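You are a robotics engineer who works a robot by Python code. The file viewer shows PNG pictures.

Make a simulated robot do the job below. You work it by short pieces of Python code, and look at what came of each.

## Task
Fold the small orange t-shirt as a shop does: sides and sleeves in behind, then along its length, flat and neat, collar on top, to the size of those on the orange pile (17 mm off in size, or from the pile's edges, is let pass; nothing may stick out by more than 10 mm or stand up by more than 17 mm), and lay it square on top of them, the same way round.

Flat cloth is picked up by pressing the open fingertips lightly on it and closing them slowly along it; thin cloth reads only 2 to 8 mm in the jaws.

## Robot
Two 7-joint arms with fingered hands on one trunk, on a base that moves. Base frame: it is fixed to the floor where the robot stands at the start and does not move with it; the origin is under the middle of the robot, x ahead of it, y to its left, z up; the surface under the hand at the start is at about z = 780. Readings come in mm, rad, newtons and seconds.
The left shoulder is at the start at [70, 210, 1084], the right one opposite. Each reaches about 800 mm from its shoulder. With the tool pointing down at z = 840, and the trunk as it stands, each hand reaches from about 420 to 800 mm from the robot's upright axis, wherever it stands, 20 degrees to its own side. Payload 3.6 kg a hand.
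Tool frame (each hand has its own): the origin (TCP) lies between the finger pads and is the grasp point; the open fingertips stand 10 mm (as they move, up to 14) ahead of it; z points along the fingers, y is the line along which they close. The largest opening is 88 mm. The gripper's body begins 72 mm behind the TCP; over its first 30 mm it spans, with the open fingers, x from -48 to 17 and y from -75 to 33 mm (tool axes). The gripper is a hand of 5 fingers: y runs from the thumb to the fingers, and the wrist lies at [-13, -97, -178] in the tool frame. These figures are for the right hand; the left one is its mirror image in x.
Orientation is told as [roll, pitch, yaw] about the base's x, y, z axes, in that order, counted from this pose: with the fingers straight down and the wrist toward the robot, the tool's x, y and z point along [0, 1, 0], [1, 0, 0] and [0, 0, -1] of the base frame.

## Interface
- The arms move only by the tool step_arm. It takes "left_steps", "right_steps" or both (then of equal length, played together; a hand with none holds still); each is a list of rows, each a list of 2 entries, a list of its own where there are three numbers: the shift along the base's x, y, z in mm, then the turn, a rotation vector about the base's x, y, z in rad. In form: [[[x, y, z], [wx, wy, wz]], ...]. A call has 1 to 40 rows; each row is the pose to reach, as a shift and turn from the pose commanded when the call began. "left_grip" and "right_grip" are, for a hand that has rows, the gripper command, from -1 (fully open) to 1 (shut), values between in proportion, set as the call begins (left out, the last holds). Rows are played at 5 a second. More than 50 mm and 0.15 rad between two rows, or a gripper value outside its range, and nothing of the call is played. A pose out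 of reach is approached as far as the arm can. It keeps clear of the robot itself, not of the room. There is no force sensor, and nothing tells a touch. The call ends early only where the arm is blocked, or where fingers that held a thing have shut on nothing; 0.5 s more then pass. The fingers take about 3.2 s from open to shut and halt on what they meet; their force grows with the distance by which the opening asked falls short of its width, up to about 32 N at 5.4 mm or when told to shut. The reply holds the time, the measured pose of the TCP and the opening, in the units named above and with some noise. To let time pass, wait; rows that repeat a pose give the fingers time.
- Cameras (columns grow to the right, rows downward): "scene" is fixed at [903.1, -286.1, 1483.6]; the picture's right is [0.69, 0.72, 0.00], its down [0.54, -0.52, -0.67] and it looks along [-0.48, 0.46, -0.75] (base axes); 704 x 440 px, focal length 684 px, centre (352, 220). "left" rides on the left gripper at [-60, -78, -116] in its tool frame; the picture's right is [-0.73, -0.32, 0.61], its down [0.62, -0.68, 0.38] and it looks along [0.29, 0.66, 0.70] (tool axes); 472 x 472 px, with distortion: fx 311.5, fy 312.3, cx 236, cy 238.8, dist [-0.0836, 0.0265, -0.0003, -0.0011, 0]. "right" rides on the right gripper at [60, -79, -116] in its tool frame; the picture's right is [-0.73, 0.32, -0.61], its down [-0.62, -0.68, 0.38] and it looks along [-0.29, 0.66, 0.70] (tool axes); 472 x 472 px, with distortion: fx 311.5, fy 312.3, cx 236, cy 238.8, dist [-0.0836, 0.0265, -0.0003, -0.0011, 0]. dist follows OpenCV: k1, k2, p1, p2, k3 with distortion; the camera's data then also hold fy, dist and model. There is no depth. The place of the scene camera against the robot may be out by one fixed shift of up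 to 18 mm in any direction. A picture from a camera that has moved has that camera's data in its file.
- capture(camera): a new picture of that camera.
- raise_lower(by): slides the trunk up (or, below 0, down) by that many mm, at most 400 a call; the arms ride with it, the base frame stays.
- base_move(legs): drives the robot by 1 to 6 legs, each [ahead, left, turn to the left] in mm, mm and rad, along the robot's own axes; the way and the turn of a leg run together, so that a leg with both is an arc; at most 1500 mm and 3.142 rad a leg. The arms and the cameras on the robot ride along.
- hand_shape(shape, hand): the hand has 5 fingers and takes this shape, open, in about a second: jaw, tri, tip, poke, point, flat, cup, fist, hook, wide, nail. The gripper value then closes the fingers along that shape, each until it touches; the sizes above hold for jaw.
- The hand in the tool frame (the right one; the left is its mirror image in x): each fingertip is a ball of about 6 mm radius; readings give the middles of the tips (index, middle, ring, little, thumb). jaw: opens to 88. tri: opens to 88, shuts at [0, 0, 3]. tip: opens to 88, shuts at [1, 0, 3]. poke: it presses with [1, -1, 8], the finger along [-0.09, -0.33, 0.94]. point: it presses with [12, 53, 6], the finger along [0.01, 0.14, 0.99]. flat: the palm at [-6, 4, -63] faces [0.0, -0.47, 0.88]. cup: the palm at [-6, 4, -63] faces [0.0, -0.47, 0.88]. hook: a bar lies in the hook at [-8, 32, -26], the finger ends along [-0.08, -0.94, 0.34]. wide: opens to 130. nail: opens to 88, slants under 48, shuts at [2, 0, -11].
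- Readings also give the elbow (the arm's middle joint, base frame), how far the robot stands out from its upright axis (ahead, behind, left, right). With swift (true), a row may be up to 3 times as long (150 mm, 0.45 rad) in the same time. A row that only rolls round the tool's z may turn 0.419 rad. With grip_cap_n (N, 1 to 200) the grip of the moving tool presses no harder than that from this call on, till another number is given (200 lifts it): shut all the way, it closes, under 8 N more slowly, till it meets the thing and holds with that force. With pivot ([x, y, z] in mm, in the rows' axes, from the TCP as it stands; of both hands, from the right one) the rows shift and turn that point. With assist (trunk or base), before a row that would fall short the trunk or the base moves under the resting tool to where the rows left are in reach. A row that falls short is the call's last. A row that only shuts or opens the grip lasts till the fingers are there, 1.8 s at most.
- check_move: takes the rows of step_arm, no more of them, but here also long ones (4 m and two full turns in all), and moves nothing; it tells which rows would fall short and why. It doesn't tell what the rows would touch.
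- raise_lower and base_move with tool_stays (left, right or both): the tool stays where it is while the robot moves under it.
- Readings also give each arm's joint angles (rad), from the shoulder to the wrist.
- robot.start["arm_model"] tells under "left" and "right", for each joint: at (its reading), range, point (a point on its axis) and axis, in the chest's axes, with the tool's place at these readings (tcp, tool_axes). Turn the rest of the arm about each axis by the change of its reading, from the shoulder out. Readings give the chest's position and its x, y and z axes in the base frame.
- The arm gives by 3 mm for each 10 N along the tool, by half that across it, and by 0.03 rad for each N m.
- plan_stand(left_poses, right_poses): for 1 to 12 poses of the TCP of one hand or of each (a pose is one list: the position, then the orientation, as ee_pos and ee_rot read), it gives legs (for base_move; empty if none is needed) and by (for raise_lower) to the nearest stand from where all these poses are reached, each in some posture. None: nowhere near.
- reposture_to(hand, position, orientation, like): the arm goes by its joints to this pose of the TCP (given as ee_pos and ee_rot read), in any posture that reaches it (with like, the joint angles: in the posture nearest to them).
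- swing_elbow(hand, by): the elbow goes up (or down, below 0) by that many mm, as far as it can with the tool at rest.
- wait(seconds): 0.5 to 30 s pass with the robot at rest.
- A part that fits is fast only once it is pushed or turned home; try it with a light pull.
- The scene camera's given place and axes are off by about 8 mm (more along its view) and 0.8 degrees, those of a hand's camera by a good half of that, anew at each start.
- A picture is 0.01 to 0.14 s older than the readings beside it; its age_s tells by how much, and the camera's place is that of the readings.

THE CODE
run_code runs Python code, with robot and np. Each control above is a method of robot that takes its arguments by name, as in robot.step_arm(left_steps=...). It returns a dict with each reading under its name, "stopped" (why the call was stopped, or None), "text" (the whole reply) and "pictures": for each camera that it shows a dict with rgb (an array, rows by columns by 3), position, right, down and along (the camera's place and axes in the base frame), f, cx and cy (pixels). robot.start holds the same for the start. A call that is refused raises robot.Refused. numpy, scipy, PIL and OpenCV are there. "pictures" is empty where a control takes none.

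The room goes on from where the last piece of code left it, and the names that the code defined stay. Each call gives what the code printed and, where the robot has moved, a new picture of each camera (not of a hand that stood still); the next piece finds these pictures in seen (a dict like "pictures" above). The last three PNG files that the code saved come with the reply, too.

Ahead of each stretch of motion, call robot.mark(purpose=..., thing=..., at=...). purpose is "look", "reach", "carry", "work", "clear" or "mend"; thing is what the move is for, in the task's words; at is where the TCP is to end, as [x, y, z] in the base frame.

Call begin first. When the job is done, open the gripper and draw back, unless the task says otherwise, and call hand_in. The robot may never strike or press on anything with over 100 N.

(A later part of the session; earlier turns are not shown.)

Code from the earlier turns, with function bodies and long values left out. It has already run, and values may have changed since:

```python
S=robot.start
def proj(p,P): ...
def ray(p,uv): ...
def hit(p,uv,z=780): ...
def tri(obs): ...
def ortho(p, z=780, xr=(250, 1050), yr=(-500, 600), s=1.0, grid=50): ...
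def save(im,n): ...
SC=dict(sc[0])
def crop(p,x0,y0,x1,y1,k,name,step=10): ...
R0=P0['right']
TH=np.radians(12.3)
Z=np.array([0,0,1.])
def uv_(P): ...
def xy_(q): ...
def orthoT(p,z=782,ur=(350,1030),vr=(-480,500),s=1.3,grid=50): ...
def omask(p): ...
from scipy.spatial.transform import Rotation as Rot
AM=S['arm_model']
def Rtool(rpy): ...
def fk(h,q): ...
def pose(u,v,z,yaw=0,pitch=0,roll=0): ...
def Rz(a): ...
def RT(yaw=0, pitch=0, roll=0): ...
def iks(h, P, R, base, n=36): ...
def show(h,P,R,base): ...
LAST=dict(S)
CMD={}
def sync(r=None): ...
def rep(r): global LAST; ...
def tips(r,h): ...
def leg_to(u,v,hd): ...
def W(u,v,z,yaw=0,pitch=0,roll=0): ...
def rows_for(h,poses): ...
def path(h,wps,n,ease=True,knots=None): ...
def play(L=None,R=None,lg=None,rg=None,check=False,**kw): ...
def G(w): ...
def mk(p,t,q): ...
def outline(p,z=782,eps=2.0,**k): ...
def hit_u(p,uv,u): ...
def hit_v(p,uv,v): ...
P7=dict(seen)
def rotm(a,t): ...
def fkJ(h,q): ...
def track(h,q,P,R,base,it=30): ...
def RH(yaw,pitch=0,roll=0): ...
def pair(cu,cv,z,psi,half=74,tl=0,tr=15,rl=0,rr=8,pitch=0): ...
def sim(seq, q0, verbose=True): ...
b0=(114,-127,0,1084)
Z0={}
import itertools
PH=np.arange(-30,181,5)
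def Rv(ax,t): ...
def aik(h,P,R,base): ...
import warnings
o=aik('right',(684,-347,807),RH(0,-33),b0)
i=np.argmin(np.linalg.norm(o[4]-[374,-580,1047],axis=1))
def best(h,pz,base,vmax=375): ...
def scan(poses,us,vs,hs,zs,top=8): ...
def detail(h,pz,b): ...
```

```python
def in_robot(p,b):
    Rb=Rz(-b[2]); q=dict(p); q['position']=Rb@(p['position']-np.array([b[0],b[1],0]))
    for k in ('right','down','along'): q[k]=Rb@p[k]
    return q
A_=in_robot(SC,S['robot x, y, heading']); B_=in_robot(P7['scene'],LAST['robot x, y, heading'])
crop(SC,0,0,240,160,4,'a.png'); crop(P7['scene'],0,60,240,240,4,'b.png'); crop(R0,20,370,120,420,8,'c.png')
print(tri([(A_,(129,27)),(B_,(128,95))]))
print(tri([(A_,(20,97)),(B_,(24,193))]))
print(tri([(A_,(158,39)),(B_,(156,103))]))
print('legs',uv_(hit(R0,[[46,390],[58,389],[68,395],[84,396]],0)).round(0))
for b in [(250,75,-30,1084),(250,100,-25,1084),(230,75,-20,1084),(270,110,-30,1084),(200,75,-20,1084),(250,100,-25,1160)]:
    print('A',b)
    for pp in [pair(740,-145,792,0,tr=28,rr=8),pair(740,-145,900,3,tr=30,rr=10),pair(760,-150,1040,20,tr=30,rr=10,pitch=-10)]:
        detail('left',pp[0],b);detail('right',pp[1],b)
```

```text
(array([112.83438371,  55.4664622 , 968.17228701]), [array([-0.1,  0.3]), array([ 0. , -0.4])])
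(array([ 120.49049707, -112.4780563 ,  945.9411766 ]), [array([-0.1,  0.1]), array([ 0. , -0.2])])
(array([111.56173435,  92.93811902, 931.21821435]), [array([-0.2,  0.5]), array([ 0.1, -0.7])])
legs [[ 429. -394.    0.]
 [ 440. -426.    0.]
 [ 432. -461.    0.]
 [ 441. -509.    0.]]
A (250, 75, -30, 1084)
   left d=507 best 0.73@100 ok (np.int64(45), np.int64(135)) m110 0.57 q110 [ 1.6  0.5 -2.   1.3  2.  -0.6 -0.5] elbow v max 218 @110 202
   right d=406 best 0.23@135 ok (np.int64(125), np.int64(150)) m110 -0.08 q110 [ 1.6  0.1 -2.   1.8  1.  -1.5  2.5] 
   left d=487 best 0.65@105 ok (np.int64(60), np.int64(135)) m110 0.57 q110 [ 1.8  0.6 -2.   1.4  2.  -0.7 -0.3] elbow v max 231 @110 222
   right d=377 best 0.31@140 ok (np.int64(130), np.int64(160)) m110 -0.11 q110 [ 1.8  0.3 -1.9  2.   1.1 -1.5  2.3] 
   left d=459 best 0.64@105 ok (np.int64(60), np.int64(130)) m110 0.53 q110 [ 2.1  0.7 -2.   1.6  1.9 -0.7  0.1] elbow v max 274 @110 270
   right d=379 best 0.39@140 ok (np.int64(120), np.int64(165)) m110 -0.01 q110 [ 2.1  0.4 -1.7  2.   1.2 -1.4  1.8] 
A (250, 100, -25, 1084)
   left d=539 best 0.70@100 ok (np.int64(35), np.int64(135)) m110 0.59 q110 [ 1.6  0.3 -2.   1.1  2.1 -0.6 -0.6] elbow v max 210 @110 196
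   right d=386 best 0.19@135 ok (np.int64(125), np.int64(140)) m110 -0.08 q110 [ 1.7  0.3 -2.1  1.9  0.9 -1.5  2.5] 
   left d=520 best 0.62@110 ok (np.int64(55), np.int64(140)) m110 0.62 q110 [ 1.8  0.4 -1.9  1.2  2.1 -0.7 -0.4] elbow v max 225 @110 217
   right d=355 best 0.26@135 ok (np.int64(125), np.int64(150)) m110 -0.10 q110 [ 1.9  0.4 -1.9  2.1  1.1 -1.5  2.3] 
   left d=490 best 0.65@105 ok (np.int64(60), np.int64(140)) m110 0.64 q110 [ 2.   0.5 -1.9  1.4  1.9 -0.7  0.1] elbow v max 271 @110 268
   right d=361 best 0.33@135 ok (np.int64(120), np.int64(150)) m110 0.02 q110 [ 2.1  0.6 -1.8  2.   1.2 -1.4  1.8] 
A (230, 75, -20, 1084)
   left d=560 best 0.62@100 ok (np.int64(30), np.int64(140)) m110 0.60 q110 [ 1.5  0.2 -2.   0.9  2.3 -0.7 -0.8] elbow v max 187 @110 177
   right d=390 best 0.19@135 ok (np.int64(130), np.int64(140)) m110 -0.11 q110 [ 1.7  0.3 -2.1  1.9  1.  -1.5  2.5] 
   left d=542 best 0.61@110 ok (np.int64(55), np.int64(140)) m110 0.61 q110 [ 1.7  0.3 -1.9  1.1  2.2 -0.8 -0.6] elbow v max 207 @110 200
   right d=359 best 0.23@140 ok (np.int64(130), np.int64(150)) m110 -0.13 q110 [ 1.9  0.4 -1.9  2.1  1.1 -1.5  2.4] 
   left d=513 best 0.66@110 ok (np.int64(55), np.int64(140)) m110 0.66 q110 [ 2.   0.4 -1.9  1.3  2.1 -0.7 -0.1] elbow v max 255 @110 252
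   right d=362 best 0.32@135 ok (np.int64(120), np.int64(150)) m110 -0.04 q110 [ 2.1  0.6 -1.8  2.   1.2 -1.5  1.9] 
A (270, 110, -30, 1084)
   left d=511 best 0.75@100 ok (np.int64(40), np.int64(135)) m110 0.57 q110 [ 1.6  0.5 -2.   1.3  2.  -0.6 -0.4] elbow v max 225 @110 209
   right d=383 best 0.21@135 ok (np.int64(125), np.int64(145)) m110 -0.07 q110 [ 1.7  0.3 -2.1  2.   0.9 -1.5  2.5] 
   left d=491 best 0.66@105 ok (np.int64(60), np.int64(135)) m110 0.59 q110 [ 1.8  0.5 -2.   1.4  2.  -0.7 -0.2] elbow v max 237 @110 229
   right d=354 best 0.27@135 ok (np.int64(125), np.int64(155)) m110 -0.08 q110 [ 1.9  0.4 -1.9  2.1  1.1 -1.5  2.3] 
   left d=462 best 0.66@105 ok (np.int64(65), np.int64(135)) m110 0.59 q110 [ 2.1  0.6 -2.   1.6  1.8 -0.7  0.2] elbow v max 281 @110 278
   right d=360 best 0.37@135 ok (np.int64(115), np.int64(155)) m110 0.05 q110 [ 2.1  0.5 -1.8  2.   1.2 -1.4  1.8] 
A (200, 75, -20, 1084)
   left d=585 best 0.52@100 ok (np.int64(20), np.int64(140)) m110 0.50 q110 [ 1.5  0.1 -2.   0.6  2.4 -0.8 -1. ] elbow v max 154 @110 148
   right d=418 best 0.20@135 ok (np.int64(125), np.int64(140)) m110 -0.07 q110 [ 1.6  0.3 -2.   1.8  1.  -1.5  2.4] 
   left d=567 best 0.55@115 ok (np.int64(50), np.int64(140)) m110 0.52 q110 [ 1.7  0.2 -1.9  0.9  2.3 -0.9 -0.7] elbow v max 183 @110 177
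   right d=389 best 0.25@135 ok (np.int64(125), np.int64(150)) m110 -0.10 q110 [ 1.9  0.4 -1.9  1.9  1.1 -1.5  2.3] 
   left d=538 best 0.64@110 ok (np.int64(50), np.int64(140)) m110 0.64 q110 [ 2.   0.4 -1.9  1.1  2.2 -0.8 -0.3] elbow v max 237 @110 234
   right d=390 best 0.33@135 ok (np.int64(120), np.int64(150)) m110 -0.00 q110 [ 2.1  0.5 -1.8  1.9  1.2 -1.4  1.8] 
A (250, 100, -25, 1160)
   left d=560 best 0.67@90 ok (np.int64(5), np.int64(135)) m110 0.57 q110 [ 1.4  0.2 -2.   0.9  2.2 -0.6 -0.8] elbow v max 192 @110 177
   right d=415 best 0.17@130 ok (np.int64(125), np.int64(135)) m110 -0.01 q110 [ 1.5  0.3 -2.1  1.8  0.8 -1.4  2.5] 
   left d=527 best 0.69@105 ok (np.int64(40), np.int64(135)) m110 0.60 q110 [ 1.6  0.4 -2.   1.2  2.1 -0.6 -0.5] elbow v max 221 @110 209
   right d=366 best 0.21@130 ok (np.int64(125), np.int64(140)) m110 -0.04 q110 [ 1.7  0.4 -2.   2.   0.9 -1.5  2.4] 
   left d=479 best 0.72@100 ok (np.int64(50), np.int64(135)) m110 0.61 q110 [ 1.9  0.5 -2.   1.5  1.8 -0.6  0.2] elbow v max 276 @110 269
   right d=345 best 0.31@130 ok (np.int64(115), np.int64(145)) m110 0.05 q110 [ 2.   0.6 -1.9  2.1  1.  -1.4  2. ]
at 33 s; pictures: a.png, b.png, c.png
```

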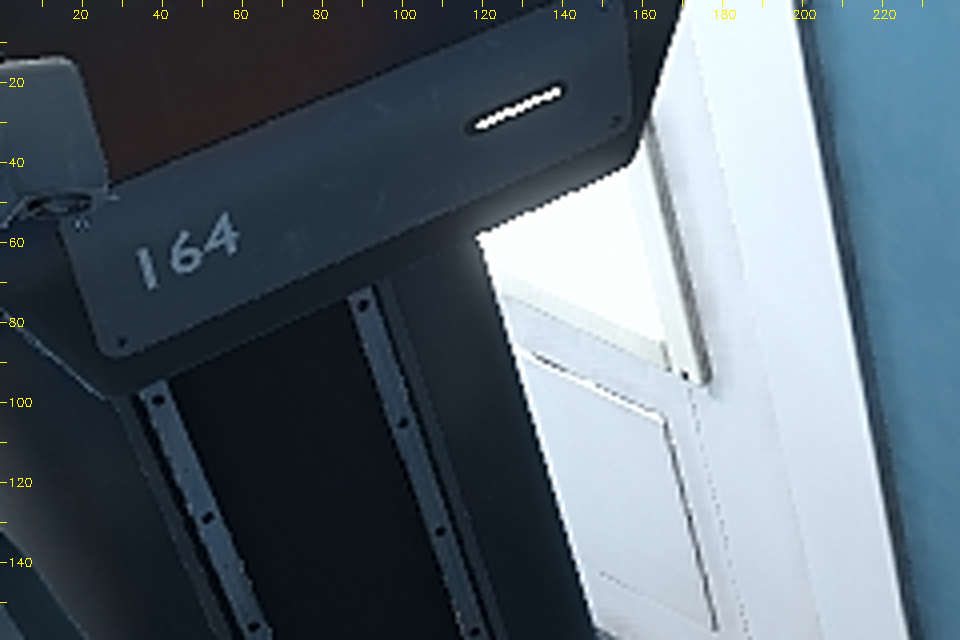

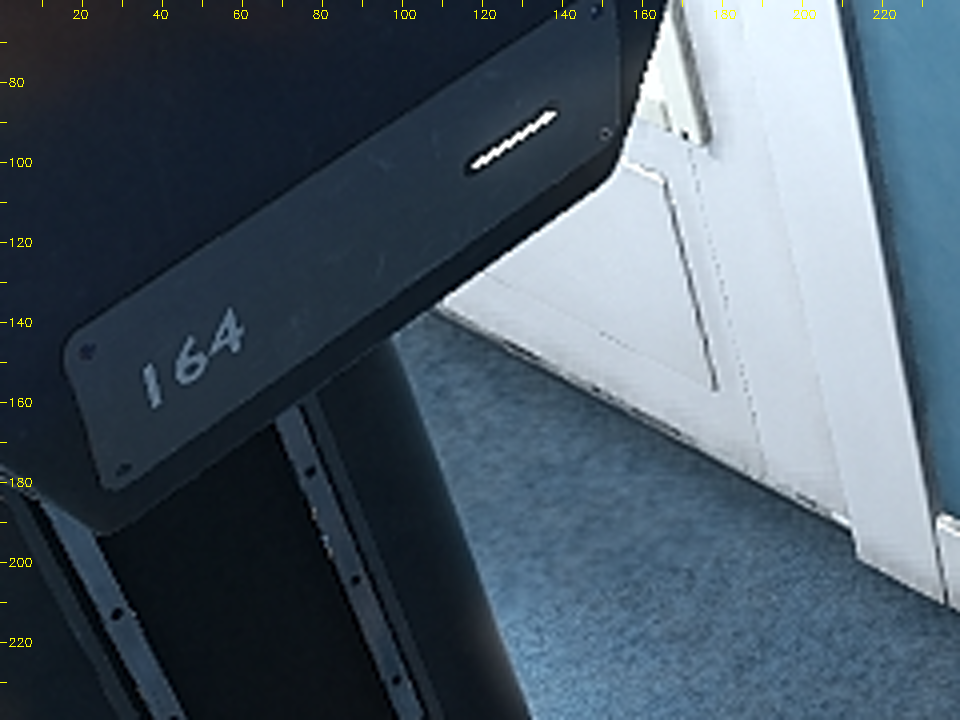

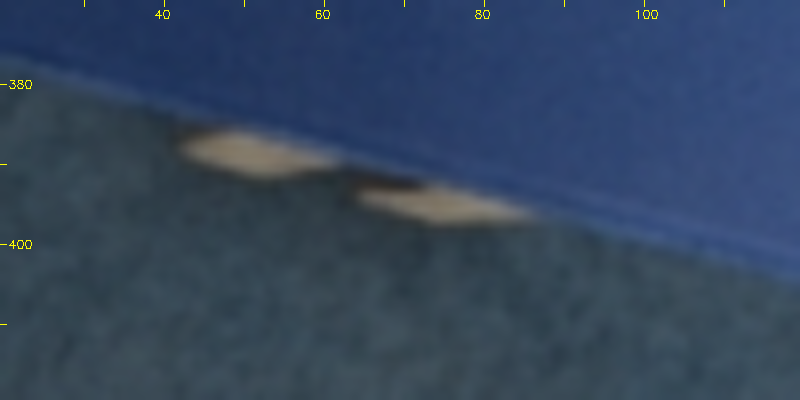

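```python
mk('work','small orange t-shirt',[666,42,805])
L=path('left',[W(666,42,805,0,-33)],4)
R=path('right',[W(668,-346.5,805,0,-33)],4)
r=play(L,R)
p=robot.capture(camera='scene')['pictures']['scene']
save(orthoT(p,z=798,ur=(600,900),vr=(-220,150),s=3,grid=20),'a.png')
```

```text
t 33.8 stopped None
left uvz [666.   42.6 805.8] rpy [  0.3 -33.    0.1] open 0.0 elbow [ 404.  295. 1049.] q [1.484, 0.855, -2.112, 2.089, -0.164, -1.227, 1.976]
right uvz [ 667.8 -346.6  805.4] rpy [  0.1 -33.2  -0.3] open 0.0 elbow [ 367. -585. 1044.] q [1.429, 0.998, -2.047, 2.077, -0.227, -1.089, 1.934]
base [ 114.1 -127. ] -0.21 chest z 1083.2 out [570.0, 270.0, 500.0, 530.0]
  err left [-0.   0.6  0.8] tips [[-6.3, 3.0, 3.2], [9.6, 2.8, 4.6], [24.2, -1.0, -0.1], [35.9, 0.3, -9.7], [0.1, -10.5, 2.7]]
  err right [-0.2 -0.1  0.4] tips [[4.7, 1.3, 3.3], [-9.9, 1.6, 5.5], [-23.6, -1.8, 0.8], [-36.5, 1.2, -10.0], [0.2, -11.5, 3.2]]
at 34 s; pictures: scene, right, left, a.png
```

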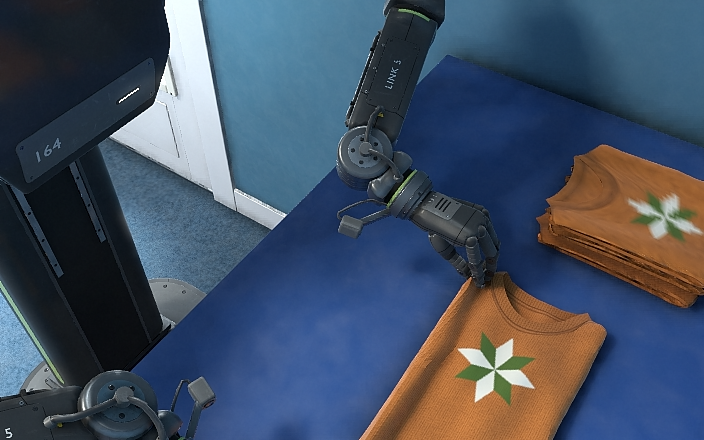

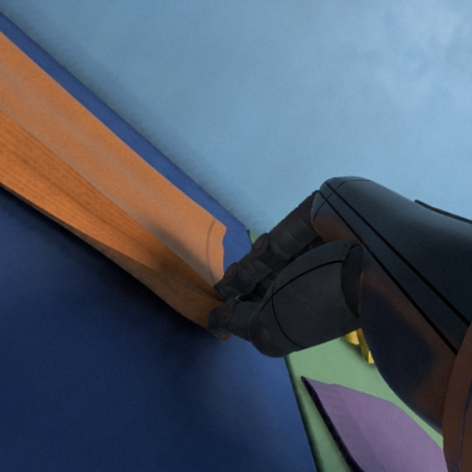

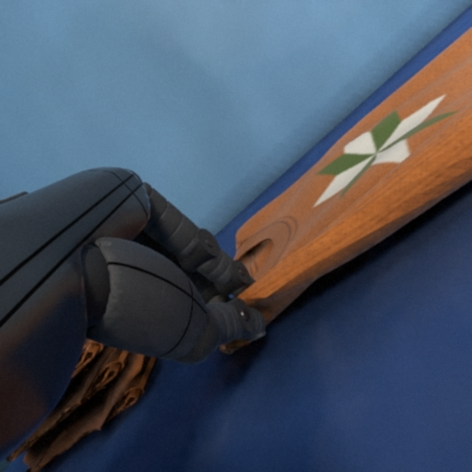

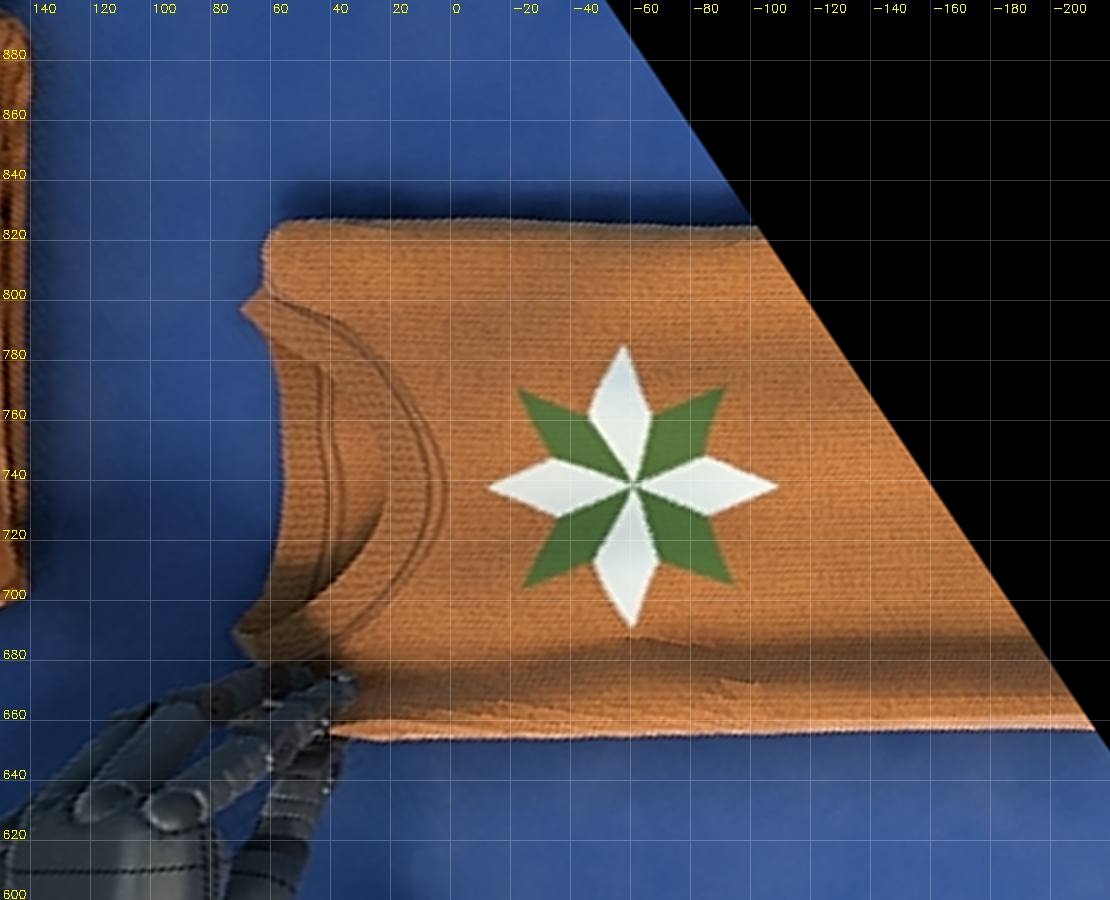

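```python
mk('clear','small orange t-shirt',[640,42,890])
us=[665,663,660,657,654,651,648,645,642,639,638,639,640]
zs=[805,806,807,808,809,810,811,814,822,838,860,878,890]
ps=[-33]*8+[-31,-26,-18,-11,-8]
L=[W(u,42,z,0,p) for u,z,p in zip(us,zs,ps)]
R=[W(u+2,-346.5,z,0,p) for u,z,p in zip(us,zs,ps)]
play(L,R,check=True)
r=play(L,R,G(46),G(46))
p=robot.capture(camera='scene')['pictures']['scene']
save(orthoT(p,z=795,ur=(600,900),vr=(-220,150),s=3,grid=20),'a.png')
```

```text
every row is in reach
left fingertips at the last pose, as now bent (base frame): [[621.0, 172.0, 887.0], [616.0, 188.0, 886.0], [610.0, 201.0, 890.0], [607.0, 212.0, 900.0], [607.0, 175.0, 886.0]]
right fingertips at the last pose, as now bent (base frame): [[701.0, -197.0, 887.0], [705.0, -211.0, 886.0], [703.0, -225.0, 890.0], [708.0, -237.0, 900.0], [690.0, -204.0, 886.0]]
t 36.9 stopped None
left uvz [639.9  42.3 891.2] rpy [ 0.1 -7.9  0.1] open 45.7 elbow [ 389.  306. 1131.] q [1.857, 0.915, -2.005, 2.157, 0.782, -1.129, 1.508]
right uvz [ 641.2 -346.9  890.9] rpy [ 0.  -7.9 -0.1] open 46.1 elbow [ 356. -592. 1126.] q [1.883, 1.037, -2.04, 2.149, 0.794, -1.042, 1.391]
base [ 114.1 -127. ] -0.21 chest z 1083.9 out [580.0, 270.0, 510.0, 530.0]
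  err left [-0.1  0.3  1.2] tips [[-5.2, 29.5, 2.8], [8.8, 28.4, 3.0], [23.8, 29.2, 0.4], [36.0, 31.3, -9.7], [-0.1, -30.2, 2.2]]
  err right [-0.8 -0.4  0.9] tips [[5.0, 28.8, 4.2], [-10.6, 30.0, 2.5], [-23.3, 28.7, -0.4], [-36.2, 30.6, -10.6], [0.0, -29.8, 1.9]]
at 37 s; pictures: scene, right, left, a.png
```

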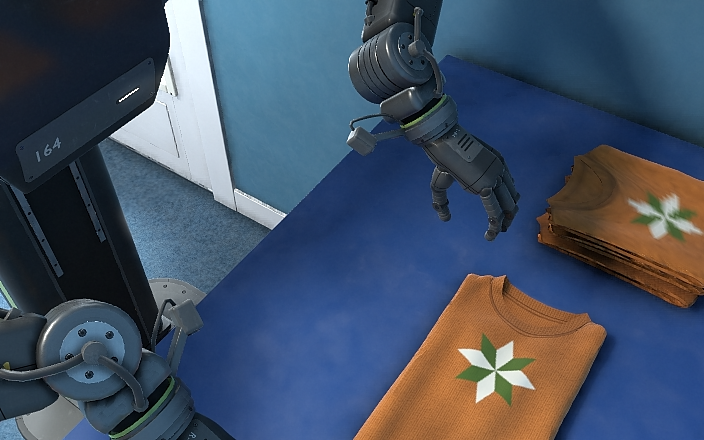

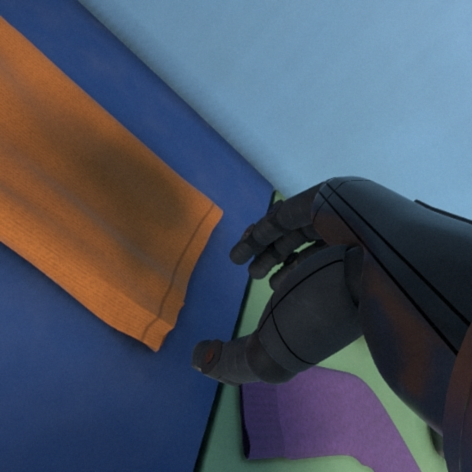

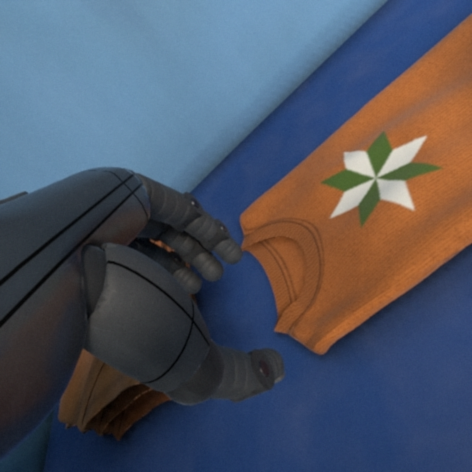

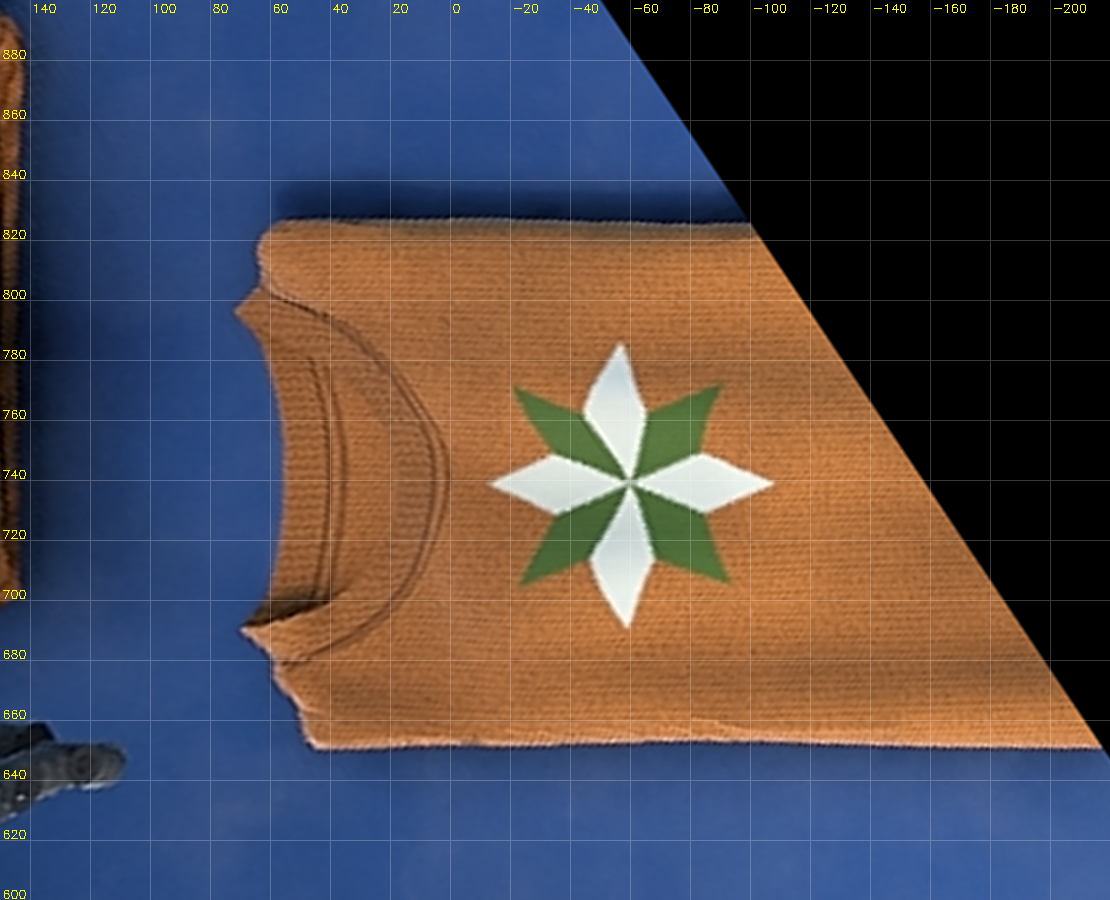

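```python
P8=dict(seen)
for n,a,b in [('star',(494.5,371),(376,178)),('near collar tip',(505,275),(274,331)),('far collar tip',(587,313.5),(241,249)),('near corner',(470,274),(321,355))]:
    X,e=tri([(P8['scene'],a),(P8['left'],b)]); print(n,uv_(X).round(1),e)
for z in (785,795): print(z,outline(P8['right'],z)); print(z,outline(P8['left'],z))
save(orthoT(P8['right'],z=790,ur=(600,880),vr=(-420,-80),s=3,grid=20),'a.png')
save(orthoT(P8['left'],z=790,ur=(600,880),vr=(-220,120),s=3,grid=20),'b.png')
crop(P8['right'],60,170,260,380,5,'c.png')
```

```text
star [738.8 -59.3 791.7] [array([-0.,  0.]), array([-0., -0.])]
near collar tip [686.8  85.  775.9] [array([ 0.5, -0.5]), array([ 1.1, -0. ])]
far collar tip [796.8  86.6 776.6] [array([ 0.4, -0.5]), array([ 0.8, -0.1])]
near corner [647.9  58.1 776.4] [array([-1. ,  0.7]), array([-2.1, -0.2])]
785 [(832, -78), (653, -236), (647, -320), (652, -363), (697, -366), (724, -359), (794, -359), (819, -363), (830, -361), (832, -337), (826, -302)]
785 [(681, 80), (671, 69), (647, 57), (643, 50), (646, 42), (649, -68), (831, -230), (836, -111), (832, -25), (833, 14), (837, 34), (835, 68), (829, 72), (812, 72), (796, 76), (788, 84), (773, 73), (744, 67), (719, 67), (696, 71)]
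795 [(818, -88), (648, -238), (643, -308), (647, -359), (691, -362), (710, -356), (784, -356), (800, -359), (817, -357), (818, -334), (813, -302), (813, -235)]
795 [(675, 76), (665, 65), (639, 49), (642, 34), (645, -67), (818, -220), (819, -134), (822, -113), (819, -53), (819, 4), (823, 31), (821, 64), (814, 68), (786, 71), (777, 79), (763, 69), (735, 63), (710, 63), (688, 67)]
at 37 s; pictures: a.png, b.png, c.png
```

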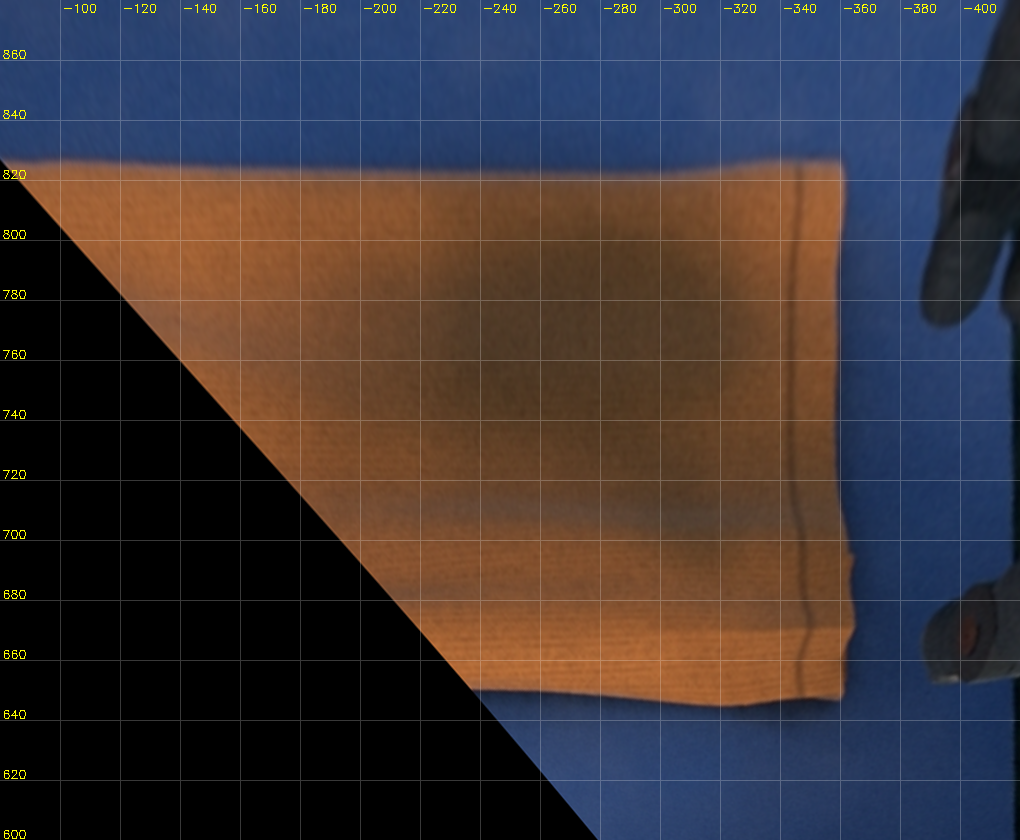

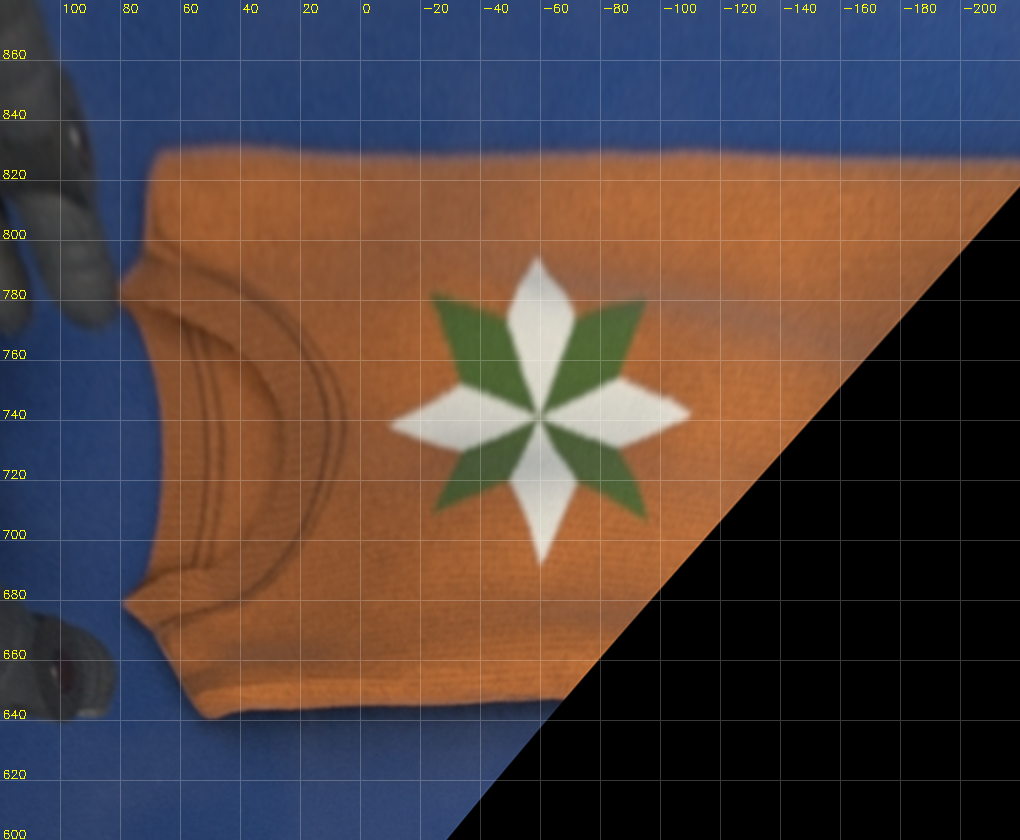

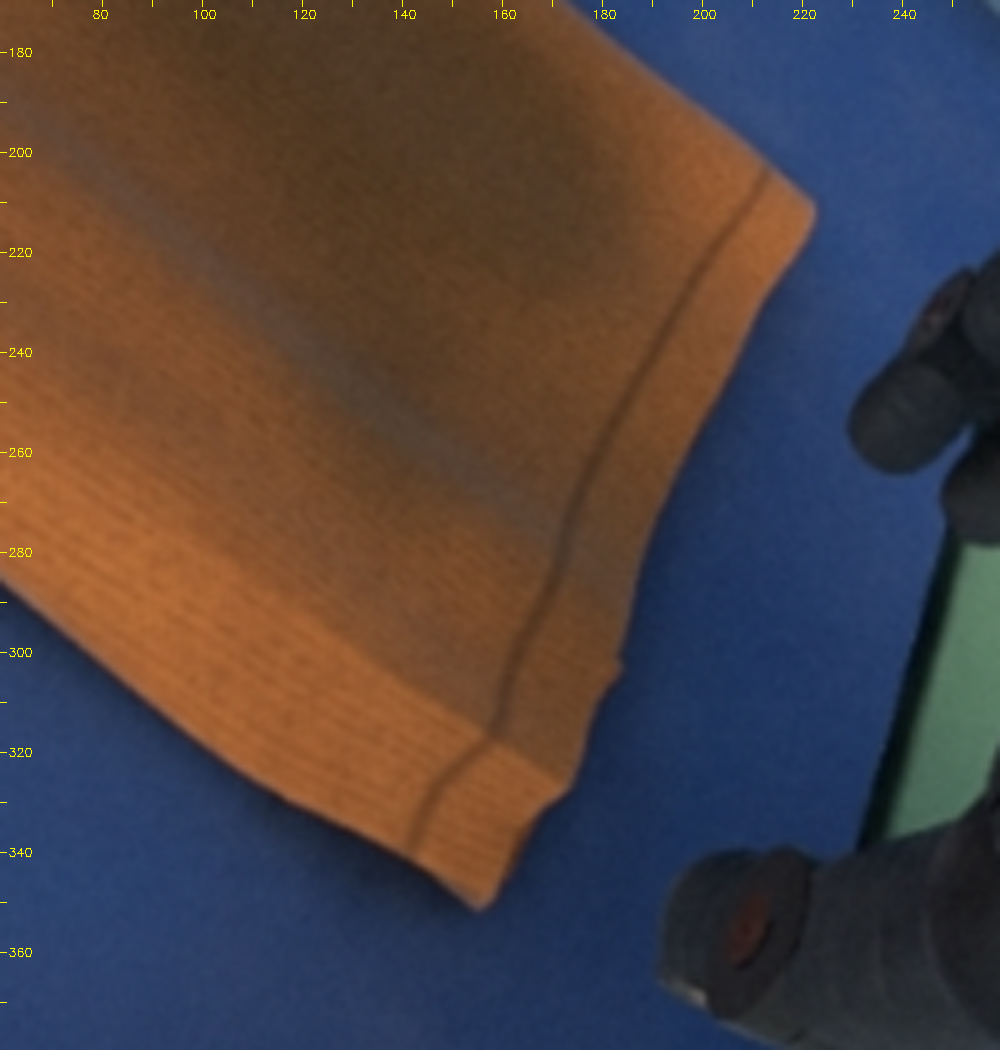

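```python
mk('reach','small orange t-shirt',[785,-13,890])
lg=leg_to(240,75,-27); print(lg)
r=robot.base_move(legs=[lg]); rep(r); sync()
def Wp(pz): return (xy_(pz[0]),Rz(TH)@pz[1])
LA=lambda z,dv=0,du=0:W(808+du,-144+dv,z,-90,-1.3,0)
RA=lambda z,dv=0,du=0:W(673+du,-144+dv,z,-62,-1.7,6)
L=path('left',[LA(835)],14); R=path('right',[RA(835)],14)
play(L,R,check=True)
play(L+[LA(810),LA(790)],R+[RA(810),RA(790)],check=True)
```

```text
[75.57205627625474, 228.04177985495676, -0.46756340004316643]
t 39.1 stopped None
left uvz [788.9  -7.  890. ] rpy [  0.1  -7.9 -26.6] open 45.7 elbow [ 683.  341. 1130.] q [1.854, 0.915, -2.007, 2.159, 0.777, -1.131, 1.51]
right uvz [ 615.1 -355.2  890.3] rpy [ -0.1  -7.9 -26.9] open 46.1 elbow [ 250. -446. 1126.] q [1.881, 1.037, -2.04, 2.149, 0.792, -1.042, 1.393]
base [239.8  77.5] -26.97 chest z 1084.0 out [580.0, 270.0, 510.0, 530.0]
every row is in reach
left fingertips at the last pose, as now bent (base frame): [[821.0, 1.0, 833.0], [835.0, 4.0, 833.0], [848.0, 8.0, 836.0], [861.0, 9.0, 846.0], [813.0, 60.0, 833.0]]
right fingertips at the last pose, as now bent (base frame): [[711.0, -16.0, 832.0], [700.0, -27.0, 832.0], [689.0, -35.0, 833.0], [679.0, -45.0, 843.0], [669.0, 25.0, 832.0]]
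every row is in reach
left fingertips at the last pose, as now bent (base frame): [[821.0, 1.0, 788.0], [835.0, 4.0, 788.0], [848.0, 8.0, 791.0], [861.0, 9.0, 801.0], [813.0, 60.0, 788.0]]
right fingertips at the last pose, as now bent (base frame): [[711.0, -16.0, 787.0], [700.0, -27.0, 787.0], [689.0, -35.0, 788.0], [679.0, -45.0, 798.0], [669.0, 25.0, 787.0]]
at 39 s; pictures: scene, right, left
```

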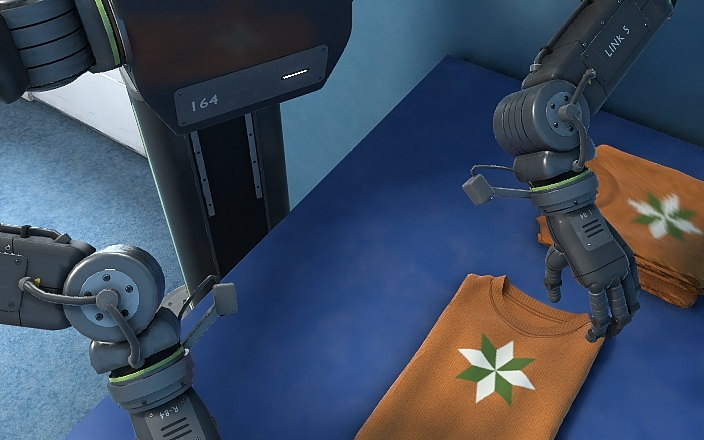

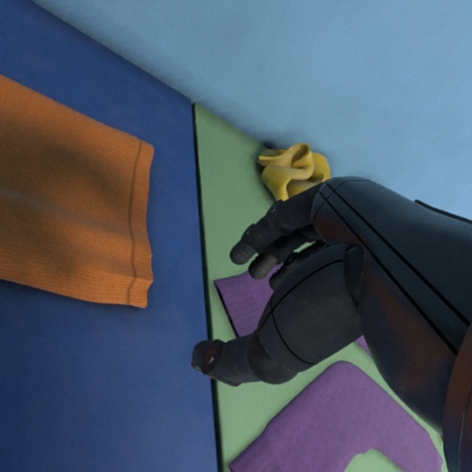

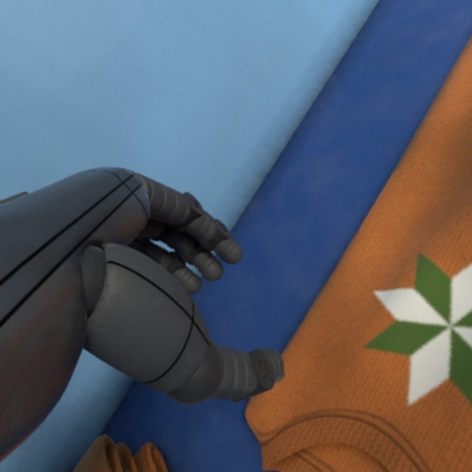

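```python
mk('reach','small orange t-shirt',[808,-144,835])
r=play(L,R,G(54),G(54))
P9={k:robot.capture(camera=k)['pictures'][k] for k in ('left','right')}
save(orthoT(P9['right'],z=792,ur=(600,880),vr=(-420,-40),s=2.5,grid=20),'a.png')
save(orthoT(P9['left'],z=792,ur=(600,880),vr=(-420,-40),s=2.5,grid=20),'b.png')
```

```text
t 42.8 stopped None
left uvz [ 808.2 -144.1  835.4] rpy [ -0.3  -1.4 -90.1] open 52.0 elbow [ 708.  219. 1084.] q [1.597, 0.524, -1.85, 1.339, 1.951, -0.689, -0.466]
right uvz [ 672.5 -143.3  835.2] rpy [  6.   -1.8 -61.8] open 53.4 elbow [ 472. -265. 1188.] q [1.97, 0.037, -2.213, 1.881, 1.232, -1.321, 2.543]
base [239.9  77.7] -26.97 chest z 1084.0 out [660.0, 270.0, 420.0, 280.0]
  err left [ 0.2 -0.1  0.4] tips [[-5.1, 32.5, 3.2], [9.8, 33.2, 3.5], [23.5, 33.0, -0.3], [36.2, 35.5, -9.8], [0.5, -33.7, 2.1]]
  err right [-0.5  0.7  0.2] tips [[5.0, 32.7, 3.5], [-10.1, 32.3, 2.9], [-23.1, 32.5, -0.1], [-36.3, 35.3, -10.9], [0.4, -33.8, 1.7]]
at 43 s; pictures: scene, right, left, a.png, b.png
```

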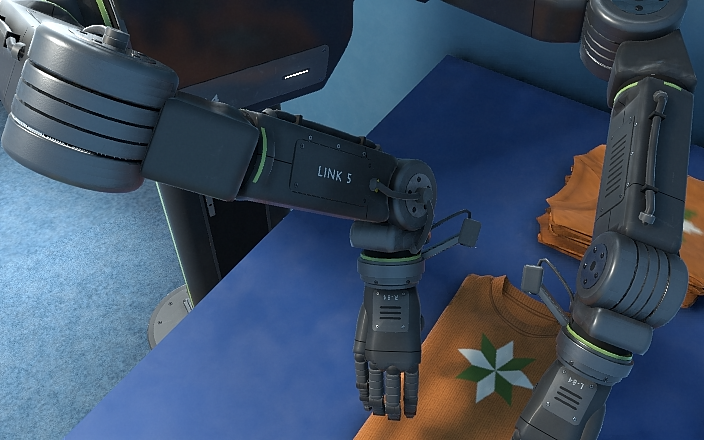

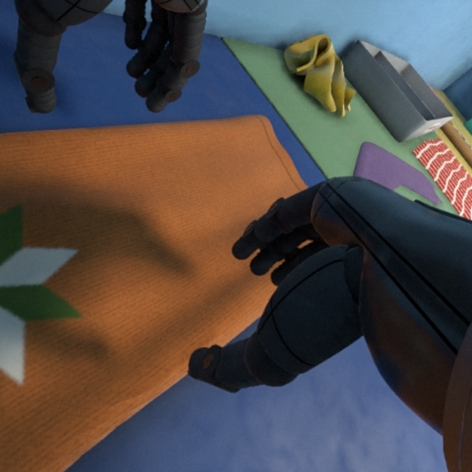

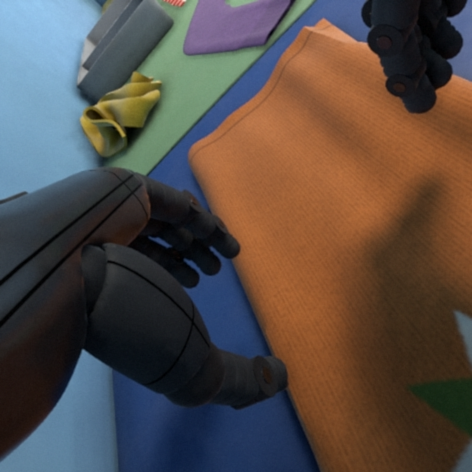

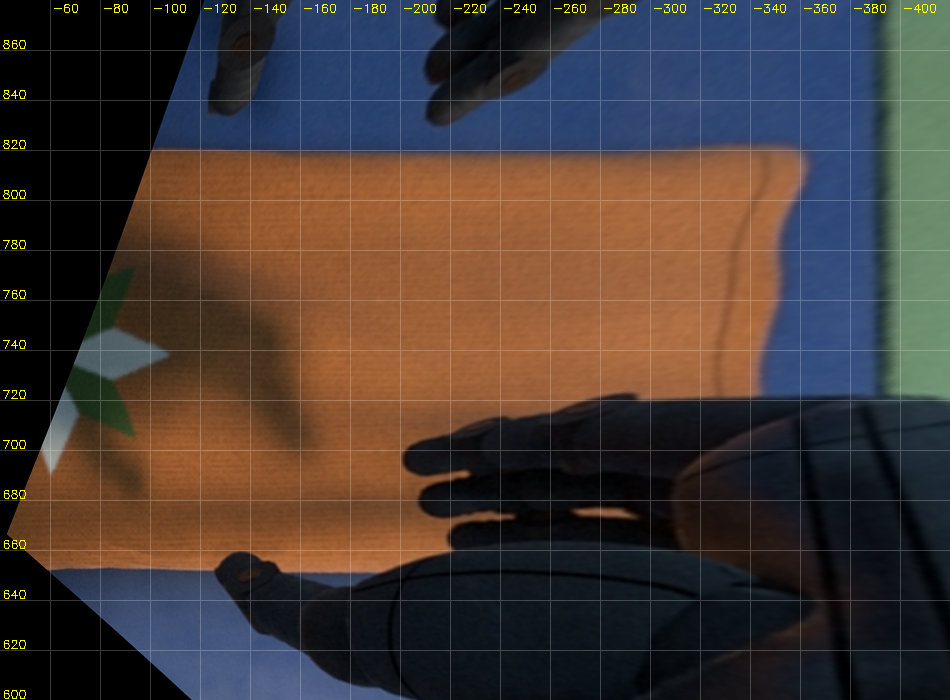

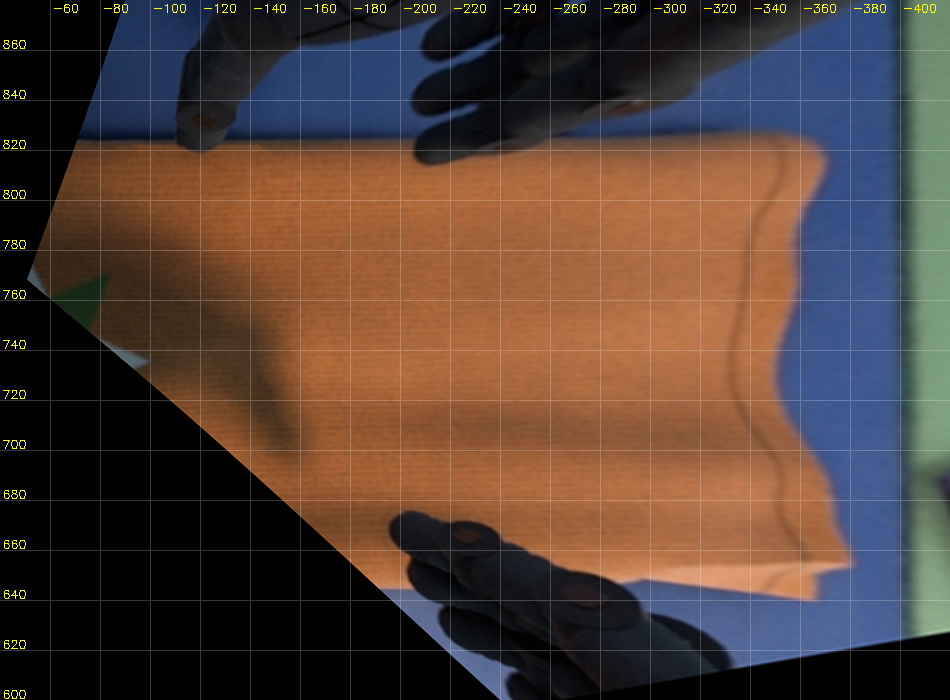

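```python
mk('reach','small orange t-shirt',[806,-144,790])
zs=[822,809,800,794,791,789.5]
L=[LA(z,0,-2) for z in zs]; R=[RA(z+0.8,0,3) for z in zs]
r=play(L,R)
```

```text
t 44.6 stopped None
left uvz [ 805.7 -143.6  793.1] rpy [ -0.1  -1.3 -90.1] open 53.7 elbow [ 706.  212. 1063.] q [1.527, 0.497, -1.881, 1.297, 1.953, -0.621, -0.511]
right uvz [ 674.9 -144.9  793.2] rpy [  6.1  -1.8 -61.9] open 53.7 elbow [ 484. -261. 1155.] q [1.868, 0.007, -2.264, 1.82, 1.15, -1.299, 2.581]
base [239.9  77.7] -26.97 chest z 1083.5 out [660.0, 270.0, 410.0, 280.0]
  err left [-0.3  0.4  3.6] tips [[-5.1, 32.5, 3.2], [9.8, 33.2, 3.5], [23.5, 33.0, -0.3], [36.2, 35.5, -9.8], [0.5, -33.7, 2.1]]
  err right [-1.1 -0.9  2.9] tips [[5.0, 32.7, 3.5], [-9.3, 33.7, 2.2], [-23.1, 32.5, -0.1], [-36.3, 35.3, -10.9], [1.0, -33.3, 1.2]]
at 45 s; pictures: scene, right, left
```

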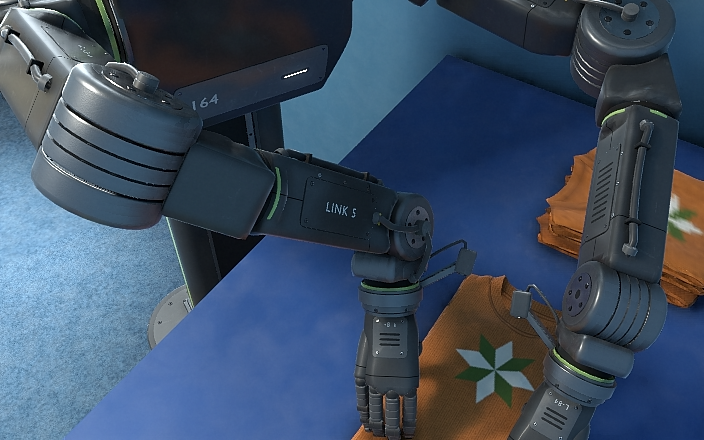

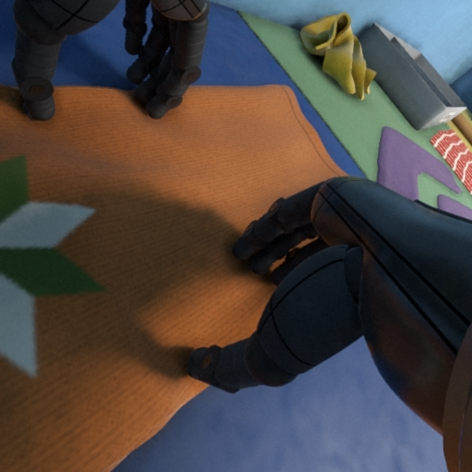

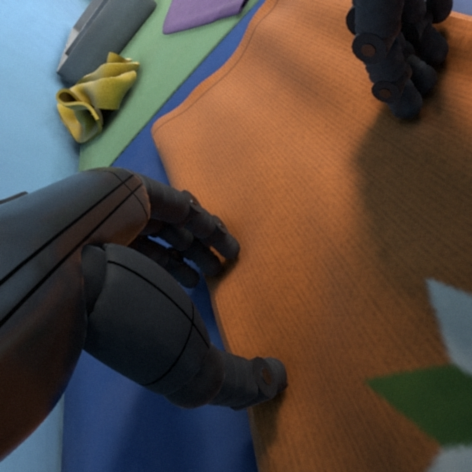

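```python
mk('work','small orange t-shirt',[806,-144,790])
L=[LA(789.8,0,-2)]*11; R=[RA(790.2,0,3)]*11
r=play(L,R,1,1)
```

```text
t 49.9 stopped None
left uvz [ 805.6 -143.3  792.8] rpy [ -0.1  -1.4 -90.1] open 0.0 elbow [ 706.  212. 1062.] q [1.527, 0.499, -1.881, 1.297, 1.953, -0.62, -0.511]
right uvz [ 675.9 -144.   793.6] rpy [  6.1  -2.  -61.8] open 0.0 elbow [ 484. -261. 1156.] q [1.868, 0.005, -2.264, 1.82, 1.148, -1.3, 2.581]
base [240.   77.7] -26.97 chest z 1083.4 out [660.0, 270.0, 410.0, 280.0]
  err left [-0.4  0.7  3. ] tips [[-4.9, -0.8, 2.1], [9.5, -3.0, 3.1], [22.9, -0.8, 1.0], [36.6, -0.2, -9.8], [-1.0, -16.9, 1.6]]
  err right [-0.1 -0.   3.4] tips [[5.1, 3.2, 3.6], [-9.2, 1.4, 3.9], [-22.6, -5.1, -1.1], [-36.0, 1.3, -10.3], [0.6, -11.4, 2.7]]
at 50 s; pictures: scene, right, left
```

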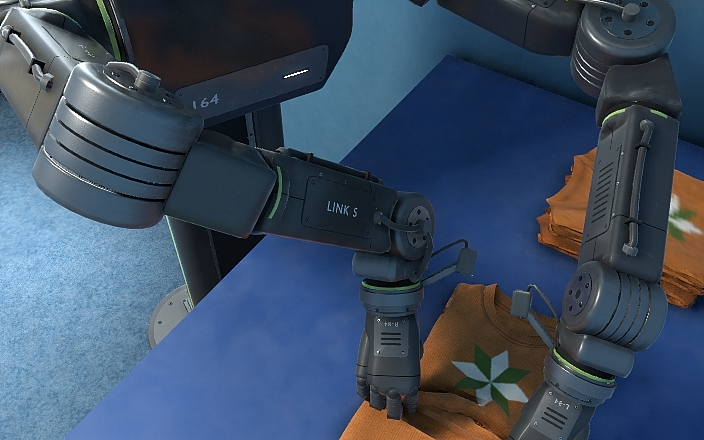

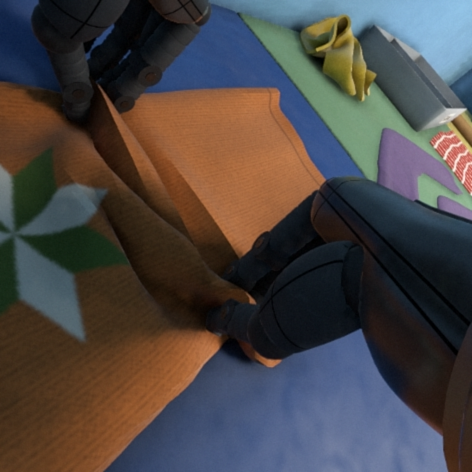

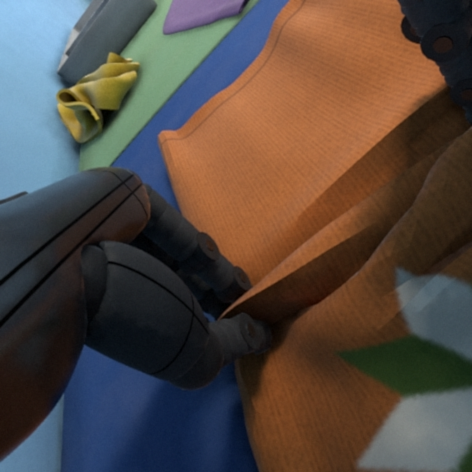

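```python
def PP(cu,cv,z,psi,pitch=0,half=67,tr=28,rr=6,dzr=0):
    d=np.array([np.cos(np.radians(psi)),np.sin(np.radians(psi))])
    return (W(cu+half*d[0],cv+half*d[1],z,-90+psi,pitch,0),W(cu-half*d[0],cv-half*d[1],z+dzr,-90+psi+tr,pitch,rr))
def ppath(wps,n,**k):
    ps=[PP(*w,**k) for w in wps]
    c=np.array([(CMD['left'][0]+CMD['right'][0])/2]+[(a[0]+b[0])/2 for a,b in ps])
    d=np.linalg.norm(np.diff(c,axis=0),axis=1)+1; kn=np.r_[0,np.cumsum(d)]/d.sum()
    return path('left',[a for a,b in ps],n,knots=kn),path('right',[b for a,b in ps],n,knots=kn)
L,R=ppath([(741,-144,815,0,-1,66),(741,-144,900,1,-2),(742,-138,995,9,-4),(745,-95,1048,22,-6),(748,-36,1065,33,-8)],22)
play(L,R,check=True)
mk('work','small orange t-shirt',[804,0,1065])
r=play(L,R)
```

```text
every row is in reach
left fingertips at the last pose, as now bent (base frame): [[780.0, 169.0, 1063.0], [790.0, 180.0, 1062.0], [801.0, 188.0, 1064.0], [809.0, 198.0, 1075.0], [773.0, 182.0, 1061.0]]
right fingertips at the last pose, as now bent (base frame): [[696.0, 80.0, 1062.0], [691.0, 67.0, 1061.0], [681.0, 55.0, 1063.0], [680.0, 41.0, 1071.0], [680.0, 81.0, 1060.0]]
t 56.5 stopped None
left uvz [8.0370e+02 5.0000e-01 1.0655e+03] rpy [ -0.2  -8.1 -57. ] open 0.0 elbow [ 645.  382. 1193.] q [2.26, 1.011, -1.958, 1.904, 1.688, -0.913, 0.403]
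right uvz [ 691.6  -72.5 1065.1] rpy [  5.8  -8.  -29. ] open 0.0 elbow [ 388. -258. 1307.] q [2.416, 0.154, -1.925, 1.878, 1.504, -1.169, 1.815]
base [239.9  77.7] -26.97 chest z 1083.3 out [570.0, 270.0, 530.0, 290.0]
  err left [-0.5  0.   0.5] tips [[-4.9, -0.8, 2.1], [8.7, -2.0, 2.7], [22.9, -0.8, 1.0], [36.6, -0.2, -9.8], [0.1, -16.4, 1.7]]
  err right [-0.2 -0.   0.1] tips [[5.6, 2.7, 4.0], [-9.8, 2.3, 5.2], [-21.9, -6.2, -2.8], [-36.0, 1.3, -10.3], [3.6, -10.7, 3.0]]
at 56 s; pictures: scene, right, left
```

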